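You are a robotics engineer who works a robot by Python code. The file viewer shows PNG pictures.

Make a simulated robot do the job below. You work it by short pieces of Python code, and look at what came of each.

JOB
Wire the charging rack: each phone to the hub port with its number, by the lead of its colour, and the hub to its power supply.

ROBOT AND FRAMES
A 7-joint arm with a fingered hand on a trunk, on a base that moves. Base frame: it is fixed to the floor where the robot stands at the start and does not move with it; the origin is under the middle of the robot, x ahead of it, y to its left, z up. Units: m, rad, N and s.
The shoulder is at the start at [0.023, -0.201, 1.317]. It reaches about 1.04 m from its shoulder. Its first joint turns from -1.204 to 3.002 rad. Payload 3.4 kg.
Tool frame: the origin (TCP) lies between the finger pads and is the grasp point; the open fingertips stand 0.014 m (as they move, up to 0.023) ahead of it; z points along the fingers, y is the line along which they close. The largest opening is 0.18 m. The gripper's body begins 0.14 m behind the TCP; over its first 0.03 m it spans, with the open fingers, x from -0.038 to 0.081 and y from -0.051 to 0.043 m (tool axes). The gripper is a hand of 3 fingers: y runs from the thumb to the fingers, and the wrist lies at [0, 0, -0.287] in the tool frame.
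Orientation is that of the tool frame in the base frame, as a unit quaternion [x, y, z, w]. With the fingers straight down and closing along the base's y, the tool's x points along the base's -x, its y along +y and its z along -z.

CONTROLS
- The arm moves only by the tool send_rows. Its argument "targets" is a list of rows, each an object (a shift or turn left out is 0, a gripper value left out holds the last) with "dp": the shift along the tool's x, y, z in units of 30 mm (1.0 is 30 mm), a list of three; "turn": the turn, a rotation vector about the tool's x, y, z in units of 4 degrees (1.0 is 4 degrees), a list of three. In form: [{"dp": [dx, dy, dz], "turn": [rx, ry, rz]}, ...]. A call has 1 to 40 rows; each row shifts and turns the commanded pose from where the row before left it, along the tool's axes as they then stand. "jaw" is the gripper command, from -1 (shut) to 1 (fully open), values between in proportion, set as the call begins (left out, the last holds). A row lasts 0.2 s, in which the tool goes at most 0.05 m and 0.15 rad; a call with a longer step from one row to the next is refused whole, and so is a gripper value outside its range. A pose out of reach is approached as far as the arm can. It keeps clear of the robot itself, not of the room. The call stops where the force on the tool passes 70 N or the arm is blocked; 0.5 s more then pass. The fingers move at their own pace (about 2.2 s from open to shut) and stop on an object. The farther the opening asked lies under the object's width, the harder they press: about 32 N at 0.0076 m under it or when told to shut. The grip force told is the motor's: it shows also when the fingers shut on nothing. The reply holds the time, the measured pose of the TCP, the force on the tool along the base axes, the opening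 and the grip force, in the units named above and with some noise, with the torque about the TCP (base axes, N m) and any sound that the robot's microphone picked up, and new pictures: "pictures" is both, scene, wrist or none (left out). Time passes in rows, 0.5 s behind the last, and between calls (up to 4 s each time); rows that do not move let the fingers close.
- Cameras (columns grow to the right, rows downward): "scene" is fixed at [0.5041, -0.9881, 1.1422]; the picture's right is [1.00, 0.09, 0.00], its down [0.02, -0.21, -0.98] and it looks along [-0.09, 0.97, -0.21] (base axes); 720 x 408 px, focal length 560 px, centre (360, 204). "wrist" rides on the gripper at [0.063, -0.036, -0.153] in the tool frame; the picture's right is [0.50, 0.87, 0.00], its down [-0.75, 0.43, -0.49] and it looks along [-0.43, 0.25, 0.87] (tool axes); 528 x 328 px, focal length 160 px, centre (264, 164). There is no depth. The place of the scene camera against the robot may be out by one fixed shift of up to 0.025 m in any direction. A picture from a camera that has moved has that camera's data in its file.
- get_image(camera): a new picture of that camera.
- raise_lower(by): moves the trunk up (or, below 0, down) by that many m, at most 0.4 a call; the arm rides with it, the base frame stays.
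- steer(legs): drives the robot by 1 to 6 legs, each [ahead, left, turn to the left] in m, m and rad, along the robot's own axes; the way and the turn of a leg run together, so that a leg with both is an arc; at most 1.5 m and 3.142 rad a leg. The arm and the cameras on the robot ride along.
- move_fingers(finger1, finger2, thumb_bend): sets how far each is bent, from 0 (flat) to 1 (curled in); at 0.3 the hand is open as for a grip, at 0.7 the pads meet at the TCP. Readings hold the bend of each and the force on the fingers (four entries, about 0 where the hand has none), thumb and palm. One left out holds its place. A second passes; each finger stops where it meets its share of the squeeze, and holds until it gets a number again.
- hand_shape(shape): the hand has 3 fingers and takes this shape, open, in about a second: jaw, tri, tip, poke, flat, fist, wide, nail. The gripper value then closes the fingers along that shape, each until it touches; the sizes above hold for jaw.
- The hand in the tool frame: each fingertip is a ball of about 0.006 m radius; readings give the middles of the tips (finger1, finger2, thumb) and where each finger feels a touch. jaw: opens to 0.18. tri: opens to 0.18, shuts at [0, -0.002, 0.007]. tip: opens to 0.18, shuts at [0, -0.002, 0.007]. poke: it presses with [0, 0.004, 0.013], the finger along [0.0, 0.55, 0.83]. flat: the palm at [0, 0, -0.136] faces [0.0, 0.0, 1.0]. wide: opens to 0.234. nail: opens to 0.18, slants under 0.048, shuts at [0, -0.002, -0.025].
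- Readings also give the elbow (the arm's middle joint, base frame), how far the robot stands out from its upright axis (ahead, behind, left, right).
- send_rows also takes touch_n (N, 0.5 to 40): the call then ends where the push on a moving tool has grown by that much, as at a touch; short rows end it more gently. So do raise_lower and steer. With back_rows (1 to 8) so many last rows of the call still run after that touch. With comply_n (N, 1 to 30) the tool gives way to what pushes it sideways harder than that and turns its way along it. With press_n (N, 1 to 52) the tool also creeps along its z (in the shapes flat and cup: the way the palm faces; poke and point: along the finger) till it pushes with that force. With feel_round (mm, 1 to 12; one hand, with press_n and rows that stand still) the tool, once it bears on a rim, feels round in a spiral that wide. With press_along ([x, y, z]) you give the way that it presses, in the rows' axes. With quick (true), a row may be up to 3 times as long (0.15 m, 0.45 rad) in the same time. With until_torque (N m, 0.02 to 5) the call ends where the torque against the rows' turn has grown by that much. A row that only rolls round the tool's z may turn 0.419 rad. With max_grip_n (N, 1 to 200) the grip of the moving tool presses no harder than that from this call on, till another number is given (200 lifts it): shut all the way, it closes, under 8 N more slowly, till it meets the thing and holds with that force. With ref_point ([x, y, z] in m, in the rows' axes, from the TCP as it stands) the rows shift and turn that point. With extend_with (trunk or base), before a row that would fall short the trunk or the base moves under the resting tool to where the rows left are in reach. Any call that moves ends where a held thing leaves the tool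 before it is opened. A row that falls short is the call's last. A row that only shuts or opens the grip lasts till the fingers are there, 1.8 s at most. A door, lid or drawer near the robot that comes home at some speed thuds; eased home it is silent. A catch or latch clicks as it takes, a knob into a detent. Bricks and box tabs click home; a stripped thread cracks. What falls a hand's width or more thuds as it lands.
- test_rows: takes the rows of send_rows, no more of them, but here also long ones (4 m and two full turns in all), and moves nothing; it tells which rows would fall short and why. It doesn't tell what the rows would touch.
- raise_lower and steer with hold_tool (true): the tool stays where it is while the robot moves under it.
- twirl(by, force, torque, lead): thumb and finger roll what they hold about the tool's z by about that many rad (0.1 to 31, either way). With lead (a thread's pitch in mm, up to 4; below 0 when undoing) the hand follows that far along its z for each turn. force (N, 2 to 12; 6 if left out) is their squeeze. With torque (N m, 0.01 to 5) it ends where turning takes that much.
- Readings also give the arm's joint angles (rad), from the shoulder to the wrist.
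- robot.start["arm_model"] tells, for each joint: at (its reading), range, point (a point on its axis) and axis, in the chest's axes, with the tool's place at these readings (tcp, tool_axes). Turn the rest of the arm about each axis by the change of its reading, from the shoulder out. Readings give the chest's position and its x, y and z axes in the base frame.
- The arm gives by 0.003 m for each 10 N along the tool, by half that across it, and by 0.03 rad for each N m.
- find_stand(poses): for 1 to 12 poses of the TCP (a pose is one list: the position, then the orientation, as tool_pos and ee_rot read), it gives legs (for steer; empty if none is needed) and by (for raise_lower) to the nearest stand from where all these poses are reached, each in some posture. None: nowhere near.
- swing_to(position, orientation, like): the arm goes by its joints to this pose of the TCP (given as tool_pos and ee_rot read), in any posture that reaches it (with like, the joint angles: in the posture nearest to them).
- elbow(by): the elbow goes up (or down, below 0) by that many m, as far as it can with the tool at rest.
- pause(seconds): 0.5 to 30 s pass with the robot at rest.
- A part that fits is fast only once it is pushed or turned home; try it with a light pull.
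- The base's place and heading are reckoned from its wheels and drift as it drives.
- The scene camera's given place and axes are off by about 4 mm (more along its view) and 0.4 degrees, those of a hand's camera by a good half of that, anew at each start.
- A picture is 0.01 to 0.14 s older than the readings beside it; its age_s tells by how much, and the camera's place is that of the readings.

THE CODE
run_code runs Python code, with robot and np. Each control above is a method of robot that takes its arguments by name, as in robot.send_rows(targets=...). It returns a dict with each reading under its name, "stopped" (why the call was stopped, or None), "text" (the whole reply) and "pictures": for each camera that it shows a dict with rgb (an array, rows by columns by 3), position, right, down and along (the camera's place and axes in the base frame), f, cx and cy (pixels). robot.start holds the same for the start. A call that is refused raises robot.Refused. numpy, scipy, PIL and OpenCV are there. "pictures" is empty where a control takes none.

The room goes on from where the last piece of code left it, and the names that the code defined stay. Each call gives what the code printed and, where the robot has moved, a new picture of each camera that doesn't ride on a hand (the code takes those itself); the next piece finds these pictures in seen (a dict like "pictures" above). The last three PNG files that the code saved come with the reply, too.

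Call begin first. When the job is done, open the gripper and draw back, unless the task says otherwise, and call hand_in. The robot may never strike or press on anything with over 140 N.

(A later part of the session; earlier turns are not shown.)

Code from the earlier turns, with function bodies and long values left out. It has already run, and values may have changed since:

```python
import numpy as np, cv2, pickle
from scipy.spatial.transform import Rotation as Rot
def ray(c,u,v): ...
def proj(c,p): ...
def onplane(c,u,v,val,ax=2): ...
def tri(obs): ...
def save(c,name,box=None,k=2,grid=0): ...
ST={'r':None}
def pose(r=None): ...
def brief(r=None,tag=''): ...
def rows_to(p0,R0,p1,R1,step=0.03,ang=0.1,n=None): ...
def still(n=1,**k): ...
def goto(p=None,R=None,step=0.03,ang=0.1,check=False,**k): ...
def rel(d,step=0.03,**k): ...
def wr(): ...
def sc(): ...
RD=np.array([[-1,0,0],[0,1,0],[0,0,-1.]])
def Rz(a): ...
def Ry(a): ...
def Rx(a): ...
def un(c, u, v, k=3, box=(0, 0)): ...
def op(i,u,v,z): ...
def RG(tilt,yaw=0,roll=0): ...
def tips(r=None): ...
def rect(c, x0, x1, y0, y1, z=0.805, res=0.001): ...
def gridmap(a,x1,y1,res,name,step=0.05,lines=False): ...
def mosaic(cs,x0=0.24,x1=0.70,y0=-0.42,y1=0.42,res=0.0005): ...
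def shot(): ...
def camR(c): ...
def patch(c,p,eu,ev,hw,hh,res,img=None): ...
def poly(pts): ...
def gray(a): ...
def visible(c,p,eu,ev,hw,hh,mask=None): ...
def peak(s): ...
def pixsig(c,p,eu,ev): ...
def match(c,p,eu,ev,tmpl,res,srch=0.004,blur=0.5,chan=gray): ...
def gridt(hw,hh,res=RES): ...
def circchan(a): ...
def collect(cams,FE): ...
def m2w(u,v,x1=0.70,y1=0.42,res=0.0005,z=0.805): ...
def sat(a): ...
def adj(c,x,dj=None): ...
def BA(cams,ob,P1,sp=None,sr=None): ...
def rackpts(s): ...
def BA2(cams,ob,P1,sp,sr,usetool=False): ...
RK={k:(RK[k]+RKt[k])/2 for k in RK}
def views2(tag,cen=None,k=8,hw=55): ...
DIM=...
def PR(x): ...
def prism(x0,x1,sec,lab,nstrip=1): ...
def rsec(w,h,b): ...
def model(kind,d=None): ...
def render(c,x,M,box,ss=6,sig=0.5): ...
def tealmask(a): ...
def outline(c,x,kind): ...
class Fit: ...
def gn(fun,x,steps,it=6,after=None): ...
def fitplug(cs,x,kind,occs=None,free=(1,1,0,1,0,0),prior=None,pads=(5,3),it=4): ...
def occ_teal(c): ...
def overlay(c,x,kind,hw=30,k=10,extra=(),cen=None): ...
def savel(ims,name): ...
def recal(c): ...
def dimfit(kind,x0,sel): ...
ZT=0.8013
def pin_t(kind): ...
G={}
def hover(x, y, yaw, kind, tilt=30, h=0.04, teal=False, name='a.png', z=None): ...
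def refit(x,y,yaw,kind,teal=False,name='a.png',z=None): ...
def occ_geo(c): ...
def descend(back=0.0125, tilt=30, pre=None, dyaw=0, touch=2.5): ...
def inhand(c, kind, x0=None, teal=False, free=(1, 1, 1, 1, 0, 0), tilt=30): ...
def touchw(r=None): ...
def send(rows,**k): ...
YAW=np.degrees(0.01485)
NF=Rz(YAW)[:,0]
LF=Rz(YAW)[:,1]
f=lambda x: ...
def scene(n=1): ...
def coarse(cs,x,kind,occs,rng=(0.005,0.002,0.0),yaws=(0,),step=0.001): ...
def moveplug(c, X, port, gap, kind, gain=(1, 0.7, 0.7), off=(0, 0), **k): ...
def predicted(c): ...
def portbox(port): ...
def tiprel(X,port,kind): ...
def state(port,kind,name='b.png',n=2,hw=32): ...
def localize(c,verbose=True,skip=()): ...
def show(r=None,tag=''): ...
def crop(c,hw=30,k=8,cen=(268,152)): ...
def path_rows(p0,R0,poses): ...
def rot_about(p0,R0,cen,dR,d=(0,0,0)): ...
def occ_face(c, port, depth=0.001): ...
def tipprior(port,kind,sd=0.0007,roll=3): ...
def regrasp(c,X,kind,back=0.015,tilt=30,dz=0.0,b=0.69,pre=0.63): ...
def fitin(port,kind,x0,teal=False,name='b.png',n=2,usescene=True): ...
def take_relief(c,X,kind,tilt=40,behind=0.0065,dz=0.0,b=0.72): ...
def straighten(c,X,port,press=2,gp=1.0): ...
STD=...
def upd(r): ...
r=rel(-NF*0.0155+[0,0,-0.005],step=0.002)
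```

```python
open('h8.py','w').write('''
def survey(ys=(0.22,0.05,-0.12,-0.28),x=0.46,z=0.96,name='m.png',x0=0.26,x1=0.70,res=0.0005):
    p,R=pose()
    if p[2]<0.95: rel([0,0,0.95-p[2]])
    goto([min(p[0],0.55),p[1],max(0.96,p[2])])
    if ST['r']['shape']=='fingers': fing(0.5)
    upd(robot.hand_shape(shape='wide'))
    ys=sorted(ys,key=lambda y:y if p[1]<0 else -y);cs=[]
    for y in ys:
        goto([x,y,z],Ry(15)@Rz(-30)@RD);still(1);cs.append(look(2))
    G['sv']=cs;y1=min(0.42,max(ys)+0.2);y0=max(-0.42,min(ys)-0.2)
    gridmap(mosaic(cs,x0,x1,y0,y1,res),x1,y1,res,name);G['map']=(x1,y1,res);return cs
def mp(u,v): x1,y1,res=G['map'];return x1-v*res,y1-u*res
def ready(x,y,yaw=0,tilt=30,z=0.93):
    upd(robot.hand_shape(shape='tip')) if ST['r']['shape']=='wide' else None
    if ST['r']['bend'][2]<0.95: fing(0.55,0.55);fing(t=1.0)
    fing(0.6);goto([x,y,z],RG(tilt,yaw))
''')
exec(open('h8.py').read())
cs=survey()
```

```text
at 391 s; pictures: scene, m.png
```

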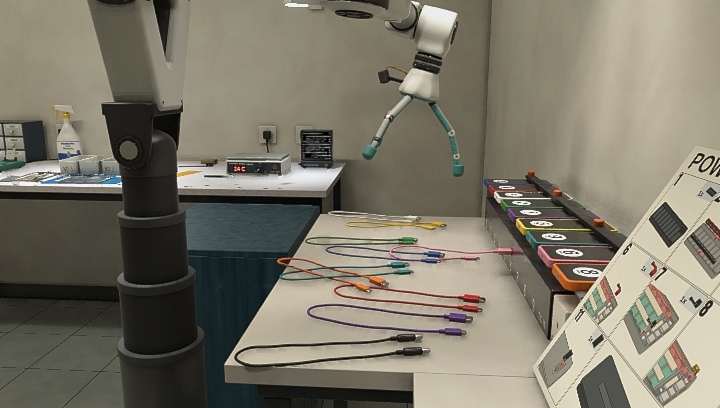

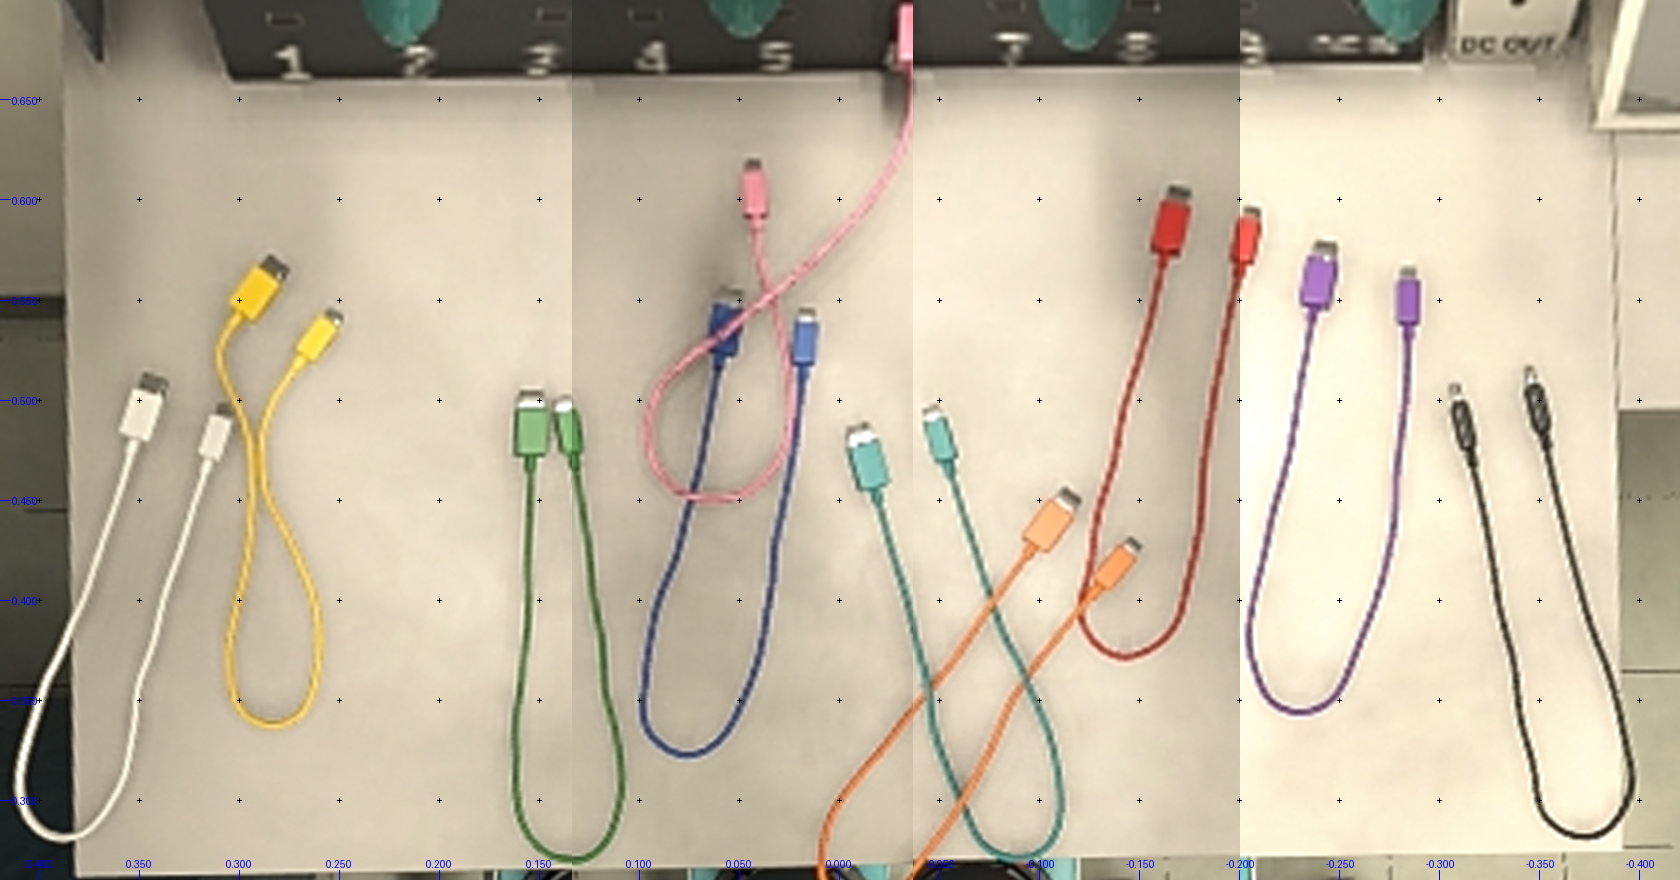

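```python
ready(0.59,0.05,4,20)
X=hover(0.604,0.043,4,'C',tilt=20)
descend(back=0.011,tilt=20,pre=0.655,touch=2)
rel([0,0,0.002],step=0.001);show(wait())
r=fing(0.72);show(wait(),'closed')
s,c=views2('b',hw=40,k=10)
```

```text
plug [0.6136 0.0436 0.8042 4.9308 0.     0.    ] rms 0.34 mid [0.6036 0.0428 0.8042] joints [1.494, 0.281, -2.051, 1.738, 0.99, -1.093, -1.501]
down F [-0.03, -0.12, 2.14] ff [1.7, 0.0] tips [ 14.7   8.3   7.8 -16.    9.1   6.7] mid 600.2 45.2 h6.7 tch [-1.  1. -8. nan nan nan]  
 F [-0.14, -0.34, 0.39] ff [0.0, 0.0] tips [ 15.1   8.4   7.3 -15.2   9.1   7.1] mid 601.1 43.8 h8.2 tch [nan nan nan nan nan nan]  
closed F [0.76, 0.04, 2.08] ff [6.5, 7.8] tips [ 6.9  1.1  6.  -8.8  6.4  6.9] mid 605.0 45.5 h12.1 tch [ 0.  2. -5.  0. -3. -6.]
at 412 s; pictures: scene, a.png, b.png
```

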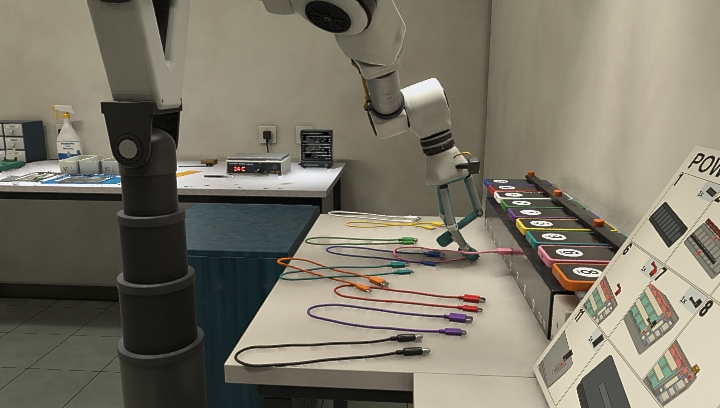

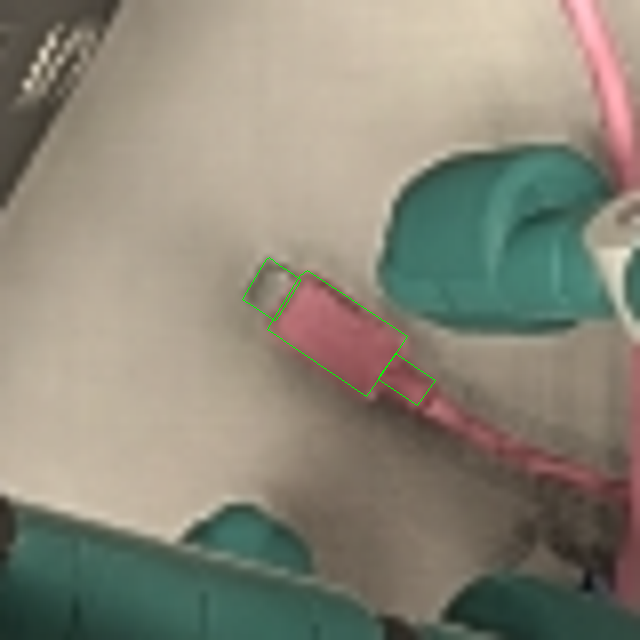

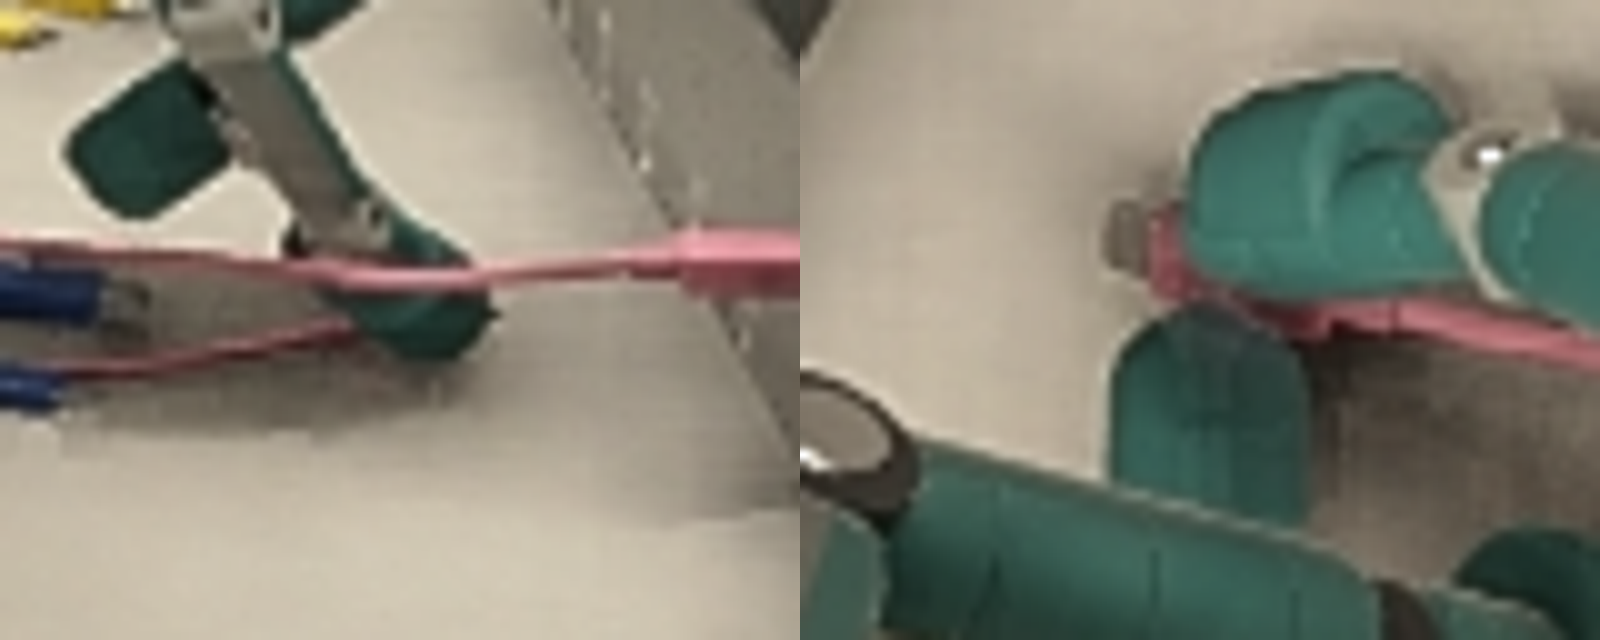

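```python
fing(0.62);rel([0,0,0.03],step=0.01);fing(0.6);still(2,max_grip_n=6)
c=look(2);gridmap(rect(c,0.56,0.65,0.0,0.09,z=0.805,res=0.0002),0.65,0.09,0.0002,'m.png',step=0.01)
def find(c,x,y,yaw,kind,teal=False,rng=0.004,yaws=(-20,-10,0,10,20),z=None):
    z=ZT+DIM[kind]['H']/2 if z is None else z;occ=occ_geo(c) if teal else occ_teal(c);M=model(kind)
    mk=lambda x,y,a:np.r_[np.array([x,y,z])+Rz(a)@[DIM[kind]['L']/2,0,0],a,0,0]
    F=Fit(c,mk(x,y,yaw),kind,occ,7);best=None
    for dx in np.arange(-rng,rng+1e-6,0.002):
        for dy in np.arange(-rng,rng+1e-6,0.002):
            for a in yaws:
                X=mk(x+dx,y+dy,yaw+a);cst=np.minimum(F.res(X,M)**2,16).sum()
                if best is None or cst<best[0]: best=(cst,X)
    return best[1]
def refit(x,y,yaw,kind,teal=False,name='a.png',z=None,yaws=(-16,-8,0,8,16),free=(1,1,0,1,0,0)):
    c=look(2);x0=find(c,x,y,yaw,kind,teal,yaws=yaws,z=z)
    X,rms=fitplug(c,x0,kind,occ_geo(c) if teal else occ_teal(c),pads=(4,3),free=free);G.update(c=c,X=X,kind=kind)
    print('plug',X,'rms %.2f'%rms,'mid',X[:3]-PR(X)[:,0]*DIM[kind]['L']/2,'joints',ST['r']['joint angles'])
    savel([overlay(c,X,kind,hw=40,k=7)],name);return X
X=refit(0.606,0.044,10,'C')
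```

```text
plug [ 0.6178  0.045   0.8042 17.961   0.      0.    ] rms 0.39 mid [0.6081 0.0419 0.8042] joints [1.485, 0.288, -2.042, 1.74, 0.984, -1.08, -1.522]
at 415 s; pictures: scene, m.png, a.png
```

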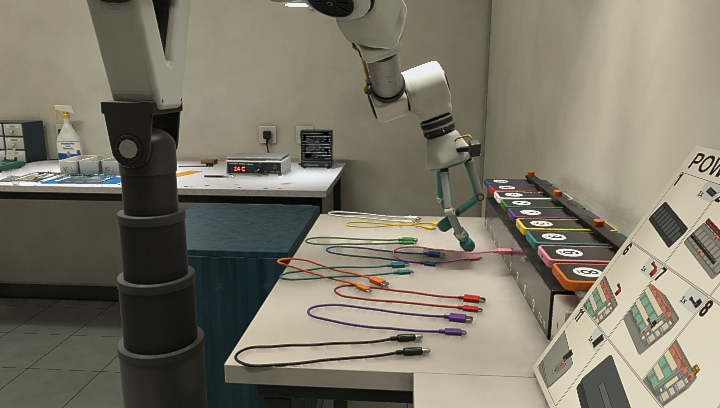

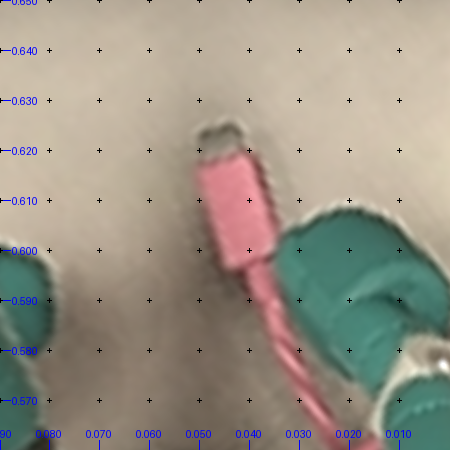

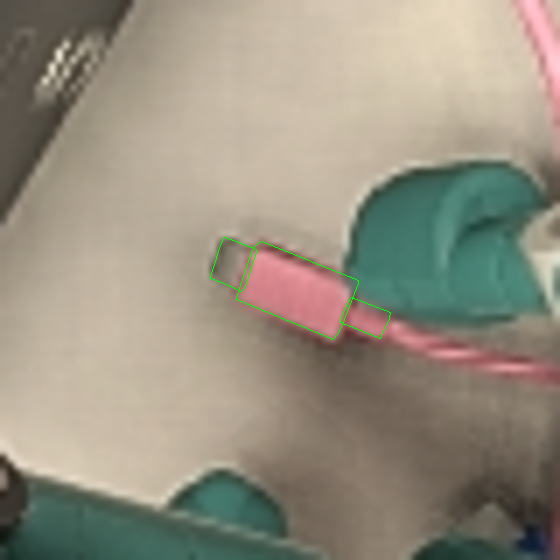

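```python
descend(back=0.011,tilt=20,pre=0.655,touch=2)
rel([0,0,0.002],step=0.001);show(wait())
r=fing(0.695);show(r,'closed');show(wait());show(wait(1))
s,c=views2('b',hw=40,k=10)
```

```text
down F [-0.16, -0.08, 0.92] ff [0.9, 0.0] tips [ 15.5   9.    8.1 -15.7   9.3   7.6] mid 605.2 40.4 h5.4 tch [-2.  2. -8. nan nan nan]  
 F [0.08, -0.11, -0.22] ff [0.1, 0.0] tips [ 15.3   9.5   7.8 -15.7   9.3   7.6] mid 604.4 41.4 h6.2 tch [nan nan nan nan nan nan]  
closed F [0.08, -0.16, 0.51] ff [4.1, 3.0] tips [ 8.6  2.8  6.7 -8.9  3.6  6.4] mid 609.9 42.9 h11.9 tch [-1.  1. -7.  1. -5. -3.]  
 F [-0.15, -0.07, 2.18] ff [4.4, 3.2] tips [ 8.6  2.8  6.7 -7.8  4.3  6.7] mid 609.8 42.3 h11.7 tch [-2.  1. -7.  1. -4. -2.]  
 F [0.48, -0.75, 2.42] ff [4.7, 3.3] tips [ 8.6  2.8  6.7 -7.8  4.3  6.7] mid 609.7 42.4 h11.7 tch [-1.  1. -7.  1. -4. -2.]
at 425 s; pictures: scene, b.png
```

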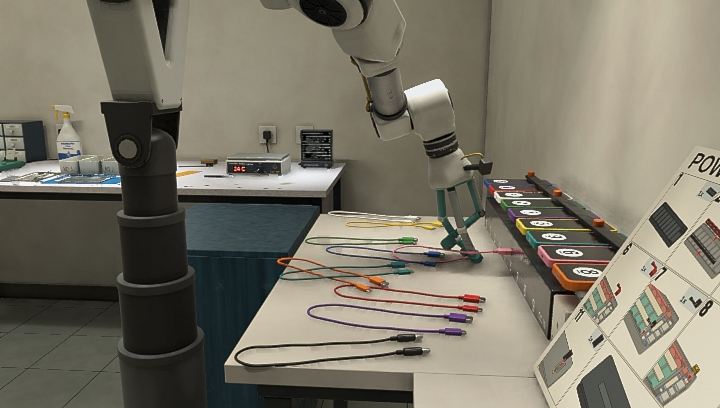

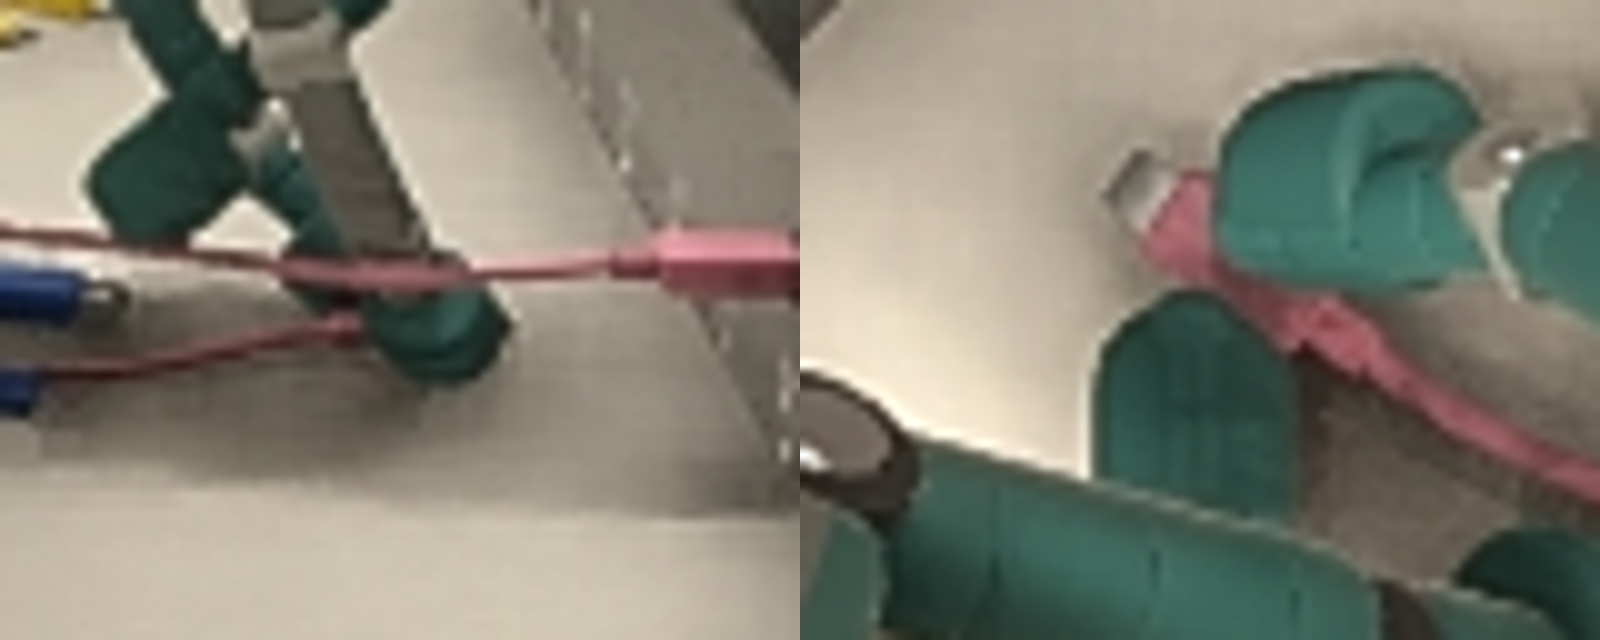

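```python
ims=[]
r=goto([0.585,0.035,0.92],RG(20,10),step=0.012);show(wait());ims.append(sc()['rgb'][130:330,330:560].copy())
r=goto([0.56,-0.02,1.0],RG(20,0),step=0.012);show(wait());ims.append(sc()['rgb'][130:330,330:560].copy())
r=goto([0.56,-0.09,0.93],RG(20,0),step=0.012);show(wait());ims.append(sc()['rgb'][130:330,330:560].copy())
save(np.hstack(ims),'a.png',k=2.5);save(look(),'b.png',k=2)
```

```text
F [0.04, -0.19, -0.07] ff [3.6, 3.4] tips [ 7.9  5.2  8.6 -8.4  3.   6.9] mid 583.8 34.8 h109.5 tch [-3.  2. -6. -1. -4. -3.]  
 F [0.08, 0.03, -0.48] ff [3.6, 3.5] tips [ 7.9  5.2  8.6 -8.4  3.   6.9] mid 558.5 -20.1 h190.5 tch [-3.  1. -6.  0. -4. -3.]  
 F [0.42, -0.26, -0.05] ff [3.5, 3.4] tips [ 7.4  7.2  7.6 -8.4  3.   6.9] mid 558.1 -89.1 h118.4 tch [ 2.  2. -7. -1. -4. -4.]
at 434 s; pictures: scene, a.png, b.png
```

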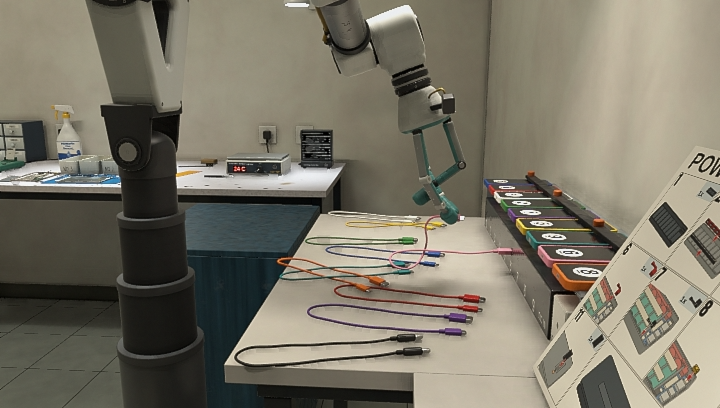

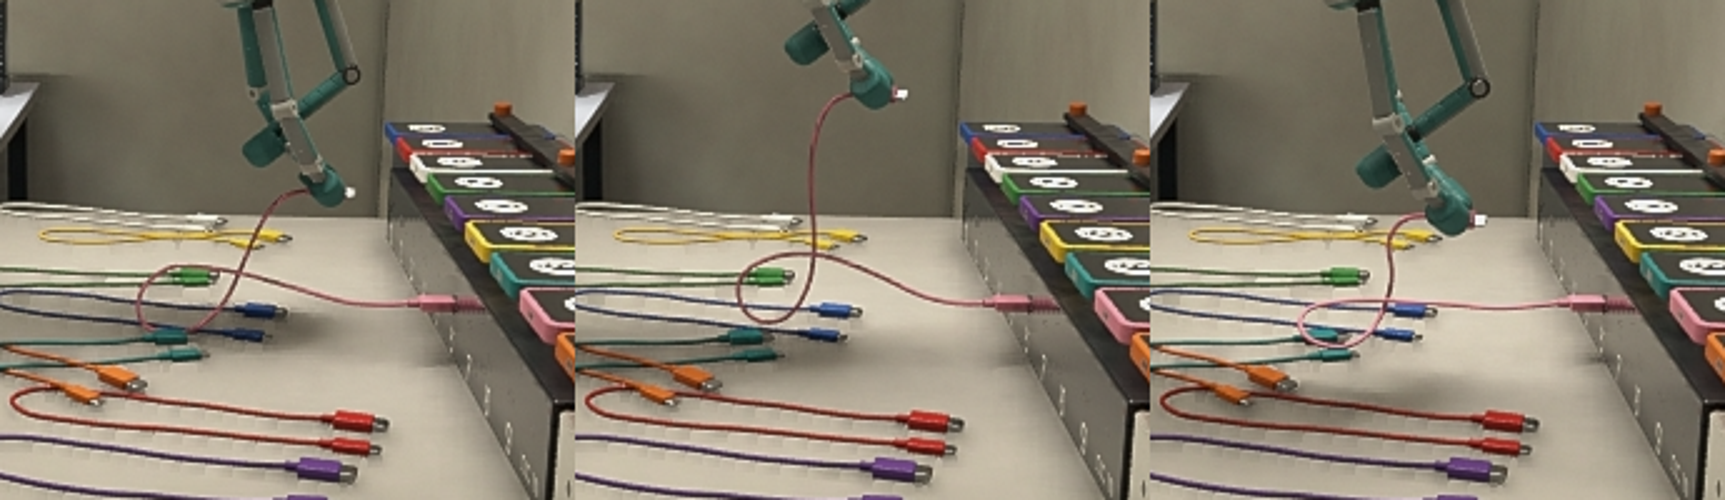

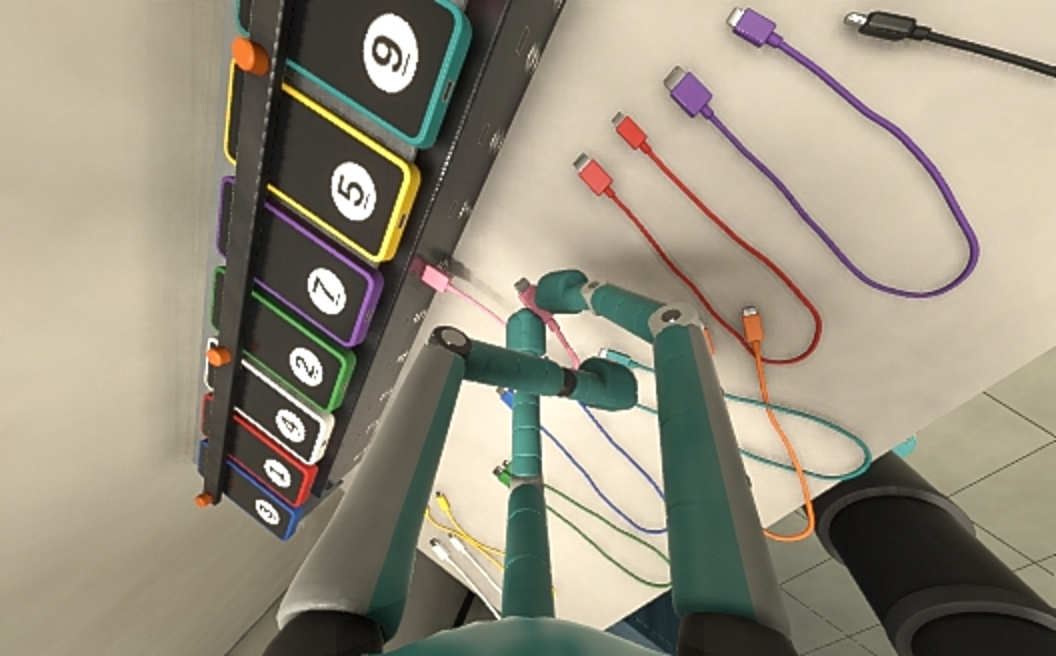

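```python
r=goto([0.59,-0.13,0.90],RG(20,0),step=0.012)
r=goto([0.585,-0.10,0.83],RG(20,0),step=0.01)
r=rel([0,0,-0.016],step=0.0015,touch_n=1.5);show(wait())
fing(0.62);rel([0,0,0.04],step=0.01)
cs=survey(ys=(-0.15,0.02),x0=0.30)
```

```text
F [0.06, 0.15, 0.52] ff [3.9, 3.6] tips [ 8.   6.   8.3 -7.   3.3  6.5] mid 583.0 -100.0 h10.8 tch [ 1.  2. -6. -1. -2. -3.]
at 455 s; pictures: scene, m.png
```

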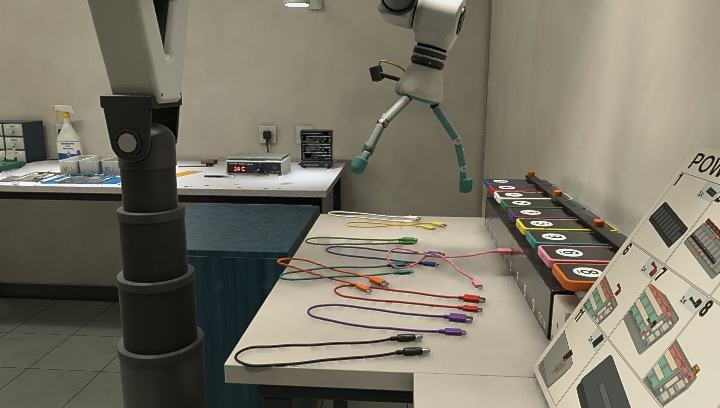

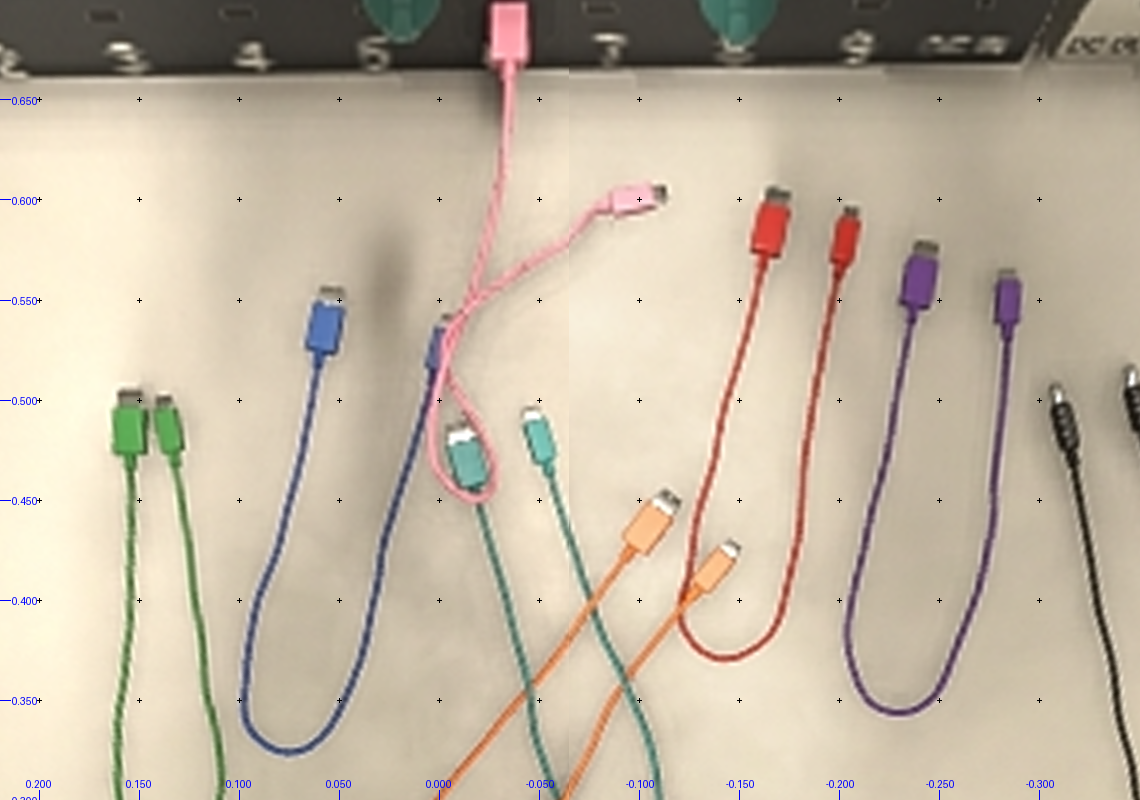

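```python
upd(robot.hand_shape(shape='nail'))
R=RD
goto([0.548,-0.284,0.90],R);still(1,jaw=-0.3)
goto([0.548,-0.284,0.84],R);still(2)
X=refit(0.5485,-0.2838,0,'C');print(ST['r']['fingertips'],ST['r']['grip_width'])
r=still(1,jaw=-0.74);r=wait(1);print(r['fingertips'],r['grip_width'])
```

```text
plug [ 0.5589 -0.2834  0.8042  0.2859  0.      0.    ] rms 0.35 mid [ 0.5488 -0.2835  0.8042] joints [1.464, 0.918, -1.925, 1.826, 1.374, -1.162, -0.611]
[[0.0331, 0.0188, -0.0044], [-0.032, 0.0196, -0.0051], [0.0002, -0.0376, -0.0061]] 0.0629
[[0.0142, 0.0084, -0.0253], [-0.0149, 0.0094, -0.0252], [-0.0006, -0.0179, -0.0248]] 0.0229
at 465 s; pictures: scene, a.png
```

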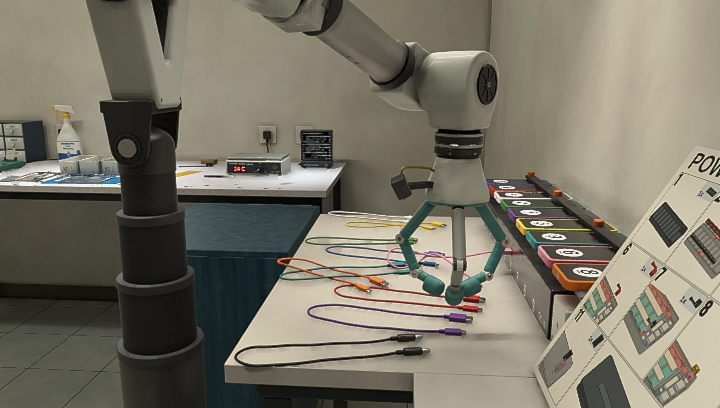

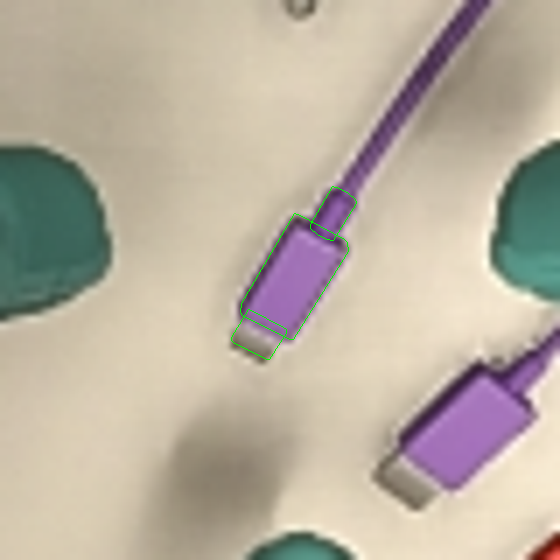

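```python
def show3(r=None,tag=''):
    r=r or ST['r'];T=np.array(r['fingertips']);tw=tips(r)
    tc=[None if t is None else ((np.array(t)-T[i])*1000).round(1).tolist() for i,t in enumerate(r.get('touch',[None]*3))]
    print(tag,'F',r.get('mean force',r['force']),'ff',r['finger forces'],'w',r['grip_width'],'tips',(T*1000).round(1).tolist(),'h',((tw[:,2]-ZT)*1000).round(1),'tch(tool)',tc)
c=look();R=Rz(X[3])@RD
tgt=X[:3]-PR(X)[:,0]*0.0105;tgt[2]=ZT+0.016
send(rows_to(c['p'],c['R'],tgt-R@[0,-0.003,-0.025],R,step=0.01))
rel([0,0,-0.014],step=0.0015,touch_n=2.5);show3(wait())
r=still(2,jaw=-1,max_grip_n=6,press_n=3);show3(r);show3(wait(1))
rel([0,0,0.024],step=0.008);show3(wait())
s,c=views2('b',hw=40,k=10)
```

```text
F [0.39, 0.03, 1.85] ff [0.0, 0.0, 0.0, 0.0, 2.0, 0.0] w 0.0231 tips [[14.2, 8.4, -25.3], [-14.9, 9.4, -25.2], [-0.6, -17.9, -24.8]] h [6.3 6.2 5.8] tch(tool) [None, None, [0.8, 1.1, 8.3]]
 F [0.39, -0.45, 1.23] ff [5.5, 5.1, 0.0, 0.0, 5.3, 0.0] w 0.0162 tips [[12.3, 7.4, -25.2], [-12.7, 7.0, -24.8], [-0.4, -12.7, -26.2]] h [5.8 5.4 6.8] tch(tool) [[-1.3, -5.3, 4.6], [1.5, -5.4, 3.4], [0.3, 4.1, 1.7]]
 F [0.18, 0.23, 1.0] ff [5.6, 5.2, 0.1, 0.1, 5.3, 0.0] w 0.0162 tips [[12.3, 7.4, -25.2], [-12.7, 7.0, -24.8], [-0.4, -12.7, -26.2]] h [5.7 5.3 6.7] tch(tool) [[-0.7, -5.2, 4.2], [1.1, -5.4, 3.7], [0.2, 3.7, 1.2]]
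 F [-0.12, 0.4, -0.47] ff [2.9, 1.9, 0.1, 0.0, 3.8, 0.0] w 0.0136 tips [[10.4, 7.2, -24.8], [-9.5, 6.1, -26.2], [-0.2, -12.8, -25.2]] h [30.  31.4 30.4] tch(tool) [[-4.1, -4.6, 4.9], [0.6, -4.6, 6.8], [-0.3, 3.8, 1.5]]
at 473 s; pictures: scene, b.png
```

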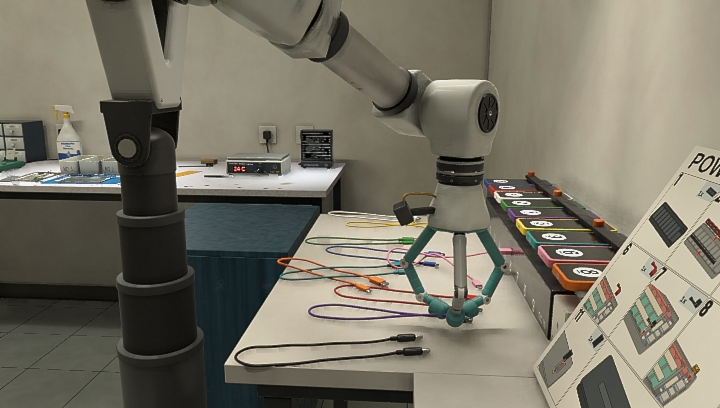

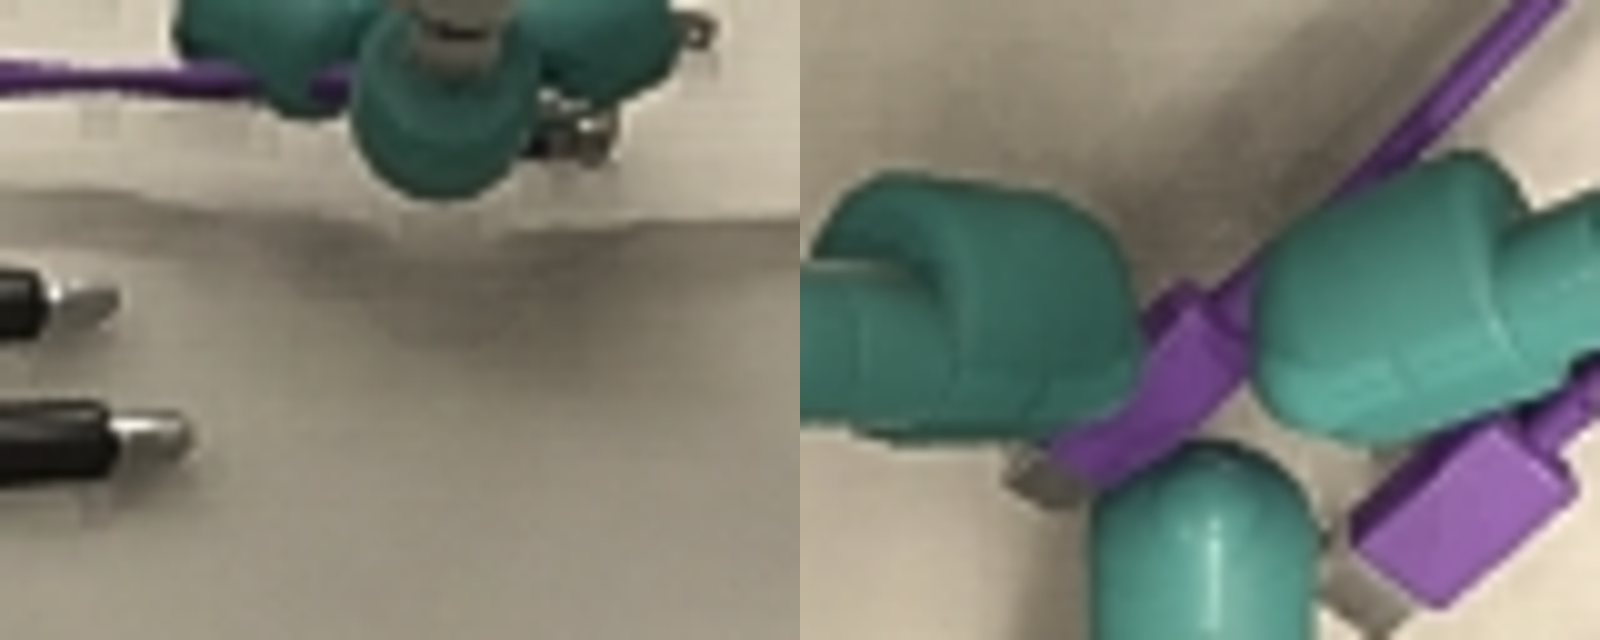

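```python
rel([0,0,-0.018],step=0.006);rel([0,0,-0.008],step=0.0015,touch_n=1.5);still(1,jaw=-0.72);rel([0,0,0.06],step=0.015)
upd(robot.hand_shape(shape='tip'));still(1,jaw=-0.3);goto([0.548,-0.284,0.85],RD);still(2)
X=refit(0.5485,-0.285,-5,'C')
r=still(1,jaw=-0.75);r=wait(1);show3(r)
c=look();R=Rz(X[3])@RD
tgt=X[:3]-PR(X)[:,0]*0.0105;tgt[2]=ZT+0.016
send(rows_to(c['p'],c['R'],tgt-R@[0,-0.003,0.007],R,step=0.01))
rel([0,0,-0.014],step=0.0015,touch_n=2.5);show3(wait())
rel([0,0,0.0045],step=0.0015);show3(wait())
r=still(2,jaw=-1,max_grip_n=10);show3(r);show3(wait(1))
rel([0,0,0.024],step=0.008);show3(wait())
s,c=views2('b',hw=40,k=10)
```

```text
plug [  0.5621  -0.2868   0.8042 -11.1557   0.       0.    ] rms 0.35 mid [ 0.5522 -0.2849  0.8042] joints [1.442, 0.925, -1.866, 1.826, 1.374, -1.206, -0.623]
 F [0.34, -0.14, -0.02] ff [0.1, 0.0, 0.0, 0.0, 0.0, 0.0] w 0.0221 tips [[15.1, 7.5, 8.0], [-14.3, 9.2, 6.4], [0.5, -17.0, 7.2]] h [41.4 43.  42.2] tch(tool) [None, None, None]
 F [0.13, 0.05, 2.14] ff [0.8, 1.6, 0.0, 0.0, 0.0, 0.0] w 0.0229 tips [[15.9, 9.4, 7.0], [-14.8, 8.1, 8.0], [-0.2, -18.0, 6.3]] h [7.  6.1 7.8] tch(tool) [[0.2, -1.2, 7.4], [0.4, 0.1, 6.7], None]
 F [0.02, -0.2, -0.16] ff [0.1, 0.0, 0.0, 0.0, 0.0, 0.1] w 0.0235 tips [[14.8, 9.3, 7.1], [-15.3, 9.3, 6.6], [-0.2, -18.0, 6.3]] h [10.6 11.1 11.4] tch(tool) [None, None, None]
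 F [0.05, -0.02, 1.16] ff [0.0, 0.0, 0.0, 0.0, 0.0, 0.0] w 0.0054 tips [[2.6, 1.9, 5.0], [-6.0, 2.5, 6.3], [-0.7, -6.2, 5.7]] h [12.8 11.5 12.1] tch(tool) [None, None, None]
 F [0.11, -0.22, 3.14] ff [0.1, 0.0, 0.0, 0.0, 0.0, 0.0] w 0.0 tips [[1.8, 1.5, 7.8], [-5.4, 1.6, 7.7], [-0.2, -4.3, 7.7]] h [10.5 10.6 10.6] tch(tool) [None, None, None]
   >> stopped in row 2: the held thing left the tool; the commanded pose is now the measured one
!! stopped in row 2: the held thing left the tool; the commanded pose is now the measured one
 F [-0.08, -0.12, 1.03] ff [0.1, 0.0, 0.0, 0.0, 0.0, 0.0] w 0.0 tips [[1.8, 1.5, 7.8], [-5.4, 1.6, 7.7], [-0.2, -4.3, 7.7]] h [10.8 10.9 10.9] tch(tool) [None, None, None]
at 495 s; pictures: scene, a.png, b.png
```

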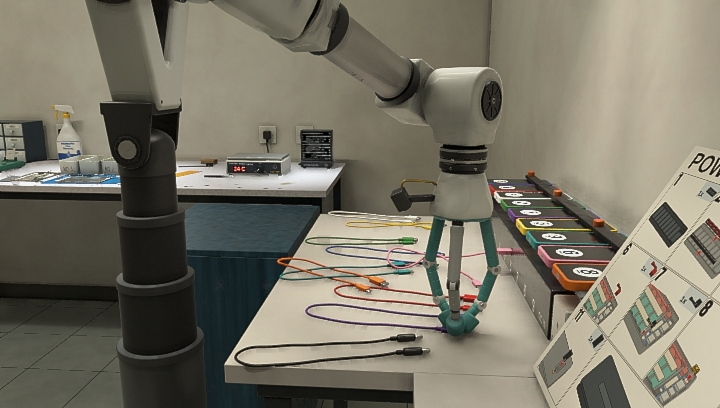

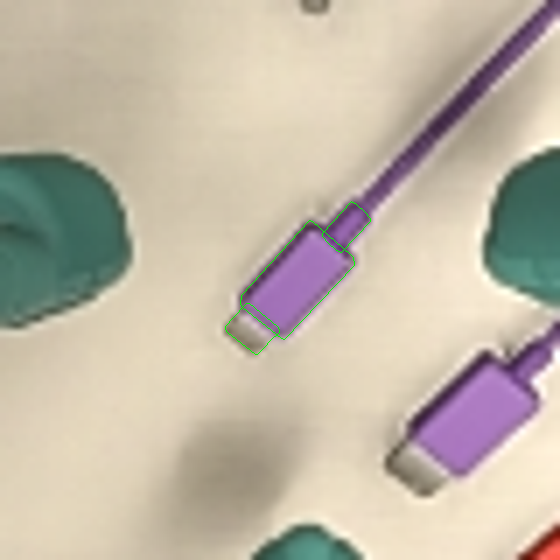

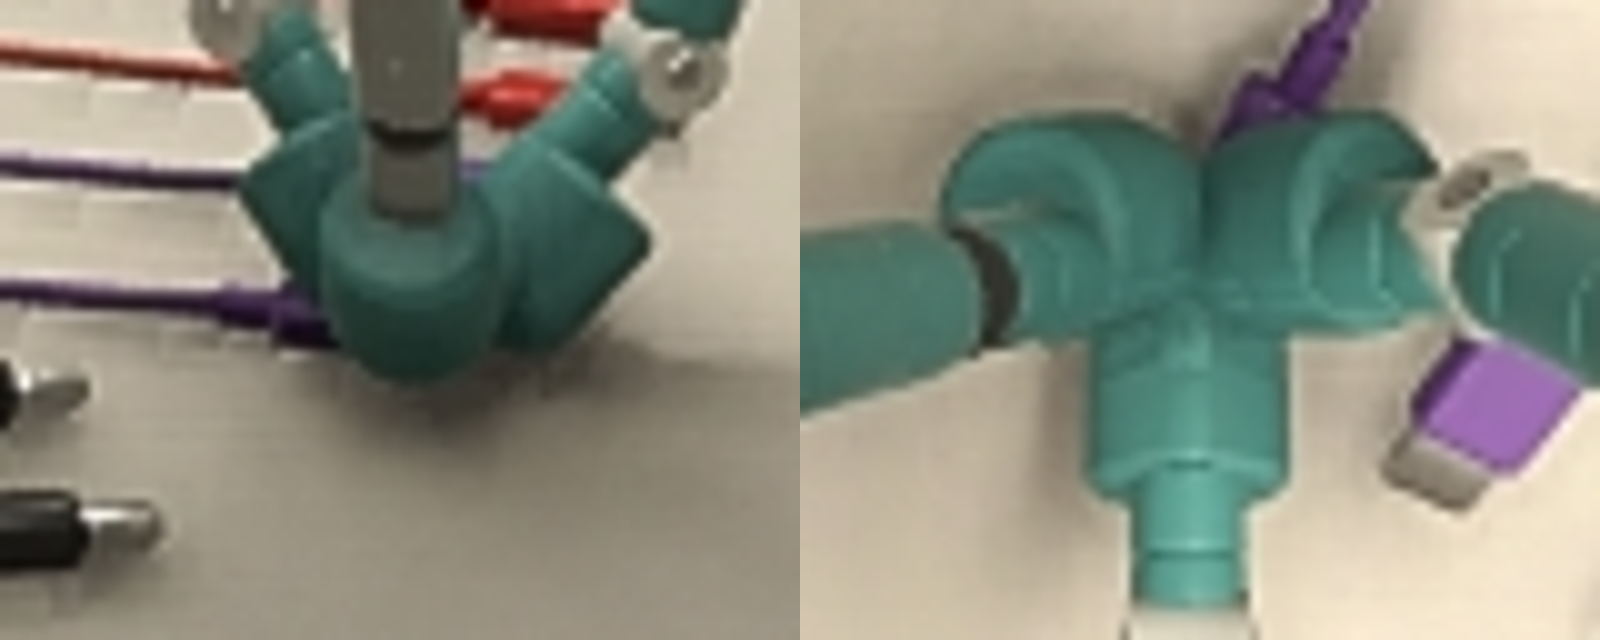

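```python
rel([0,0,0.02],step=0.005);still(1,jaw=-0.4);rel([0,0,0.06])
ready(0.54,-0.284,-10,30,z=0.88)
X=hover(0.545,-0.284,-10,'C')
def pinch(kind,tilt=30,back=None,lift=0.003,b=None,lim=8,pre=None):
    back=back or {'A':0.013,'C':0.0115,'D':0.013}[kind];pre=pre or {'A':0.645,'C':0.658,'D':0.658}[kind];b=b or {'A':0.69,'C':0.70,'D':0.70}[kind]
    descend(back=back,tilt=tilt,pre=pre,touch=2)
    f0=ST['r']['mean force'][2]
    if lift: rel([0,0,lift+0.0003*max(0,f0-1)],step=0.001,max_grip_n=lim);wait()
    else: still(1,max_grip_n=lim)
    show(tag='pre');fing(b);show(wait(),'closed')
def held(kind,tilt=30,teal=False,name='b.png',x0=None,usescene=True,free=(1,1,1,1,1,1)):
    s=scene(2);c=look(2);mid=c['p']+c['R']@c['tips'][:2].mean(0);Rh=c['R']@RG(tilt).T
    occs=[occ_geo(c) if teal else occ_teal(c),occ_geo_s(s,c) if teal else occ_teal(s)]
    e=Rot.from_matrix(Rh).as_euler('ZYX',degrees=True)
    tc=touchw();con=np.nanmean(tc,0) if np.isfinite(tc).any() else mid-[0,0,0.006]
    if x0 is None:
        x0=np.r_[mid+Rh@[0.011,0,0],e];x0[2]=con[2]-0.0015
        x0=coarse([c],x0,kind,occs,rng=(0.005,0.002,0.0),yaws=(-10,0,10))
    def prior(x):
        q=PR(x).T@(con-x[:3]);return np.array([q[1]/0.0007,(q[2]-0.001)/0.002,(x[4]-e[1])/4,(x[5]-e[2])/8])*1.5
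    cs=[c,s] if usescene else [c]
    X,rms=fitplug(cs,x0,kind,occs[:len(cs)],free=free,prior=prior,pads=(4,3))
    print('held',X,'rel ang',(X[3:]-e).round(1),'rms %.2f'%rms,'pinch in plug',(PR(X).T@(mid-X[:3])*1000).round(1))
    savel([overlay(c,X,kind),overlay(s,X,kind,hw=20,k=15)],name);G['rel']=(c['R'].T@(X[:3]-c['p']),c['R'].T@PR(X));return c,X
pinch('C')
rel([0,0,0.03],step=0.008);show(wait(),'lifted')
c,Xh=held('C')
```

```text
plug [ 0.5537 -0.2793  0.8042 -8.5966  0.      0.    ] rms 0.37 mid [ 0.5437 -0.2778  0.8042] joints [1.428, 1.07, -2.173, 2.147, 0.435, -1.031, -1.398]
down F [0.34, 0.25, 2.77] ff [1.1, 1.4] tips [ 14.2  10.1   7.6 -14.5   8.7   9. ] mid 541.4 -279.1 h5.8 tch [ 1.  2. -8. -1. -2. -7.]  
   >> stopped in row 3: the held thing left the tool; the commanded pose is now the measured one
!! stopped in row 3: the held thing left the tool; the commanded pose is now the measured one
pre F [-0.22, 0.05, 0.46] ff [0.5, 0.2] tips [ 15.2   8.4   7.3 -15.    9.3   6.6] mid 540.5 -278.1 h7.2 tch [ 1.  2. -8. nan nan nan]  
closed F [0.02, 0.02, 3.04] ff [4.7, 5.1] tips [ 7.8  3.2  7.8 -8.8  3.5  7.4] mid 546.3 -278.2 h10.1 tch [-0.  4. -2.  1. -2. -6.]  
lifted F [-0.2, 0.18, -0.16] ff [3.9, 4.8] tips [ 7.6  5.   7.2 -9.2  5.9  7.8] mid 543.7 -277.6 h37.9 tch [ 1.  4. -3.  0. -2. -7.]  
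held [ 0.5556 -0.2774  0.8321 -5.1607 -1.6439  3.1325] rel ang [ 3.7 -1.4  3.2] rms 1.07 pinch in plug [-11.5  -0.6   7.9]
at 517 s; pictures: scene, a.png, b.png
```

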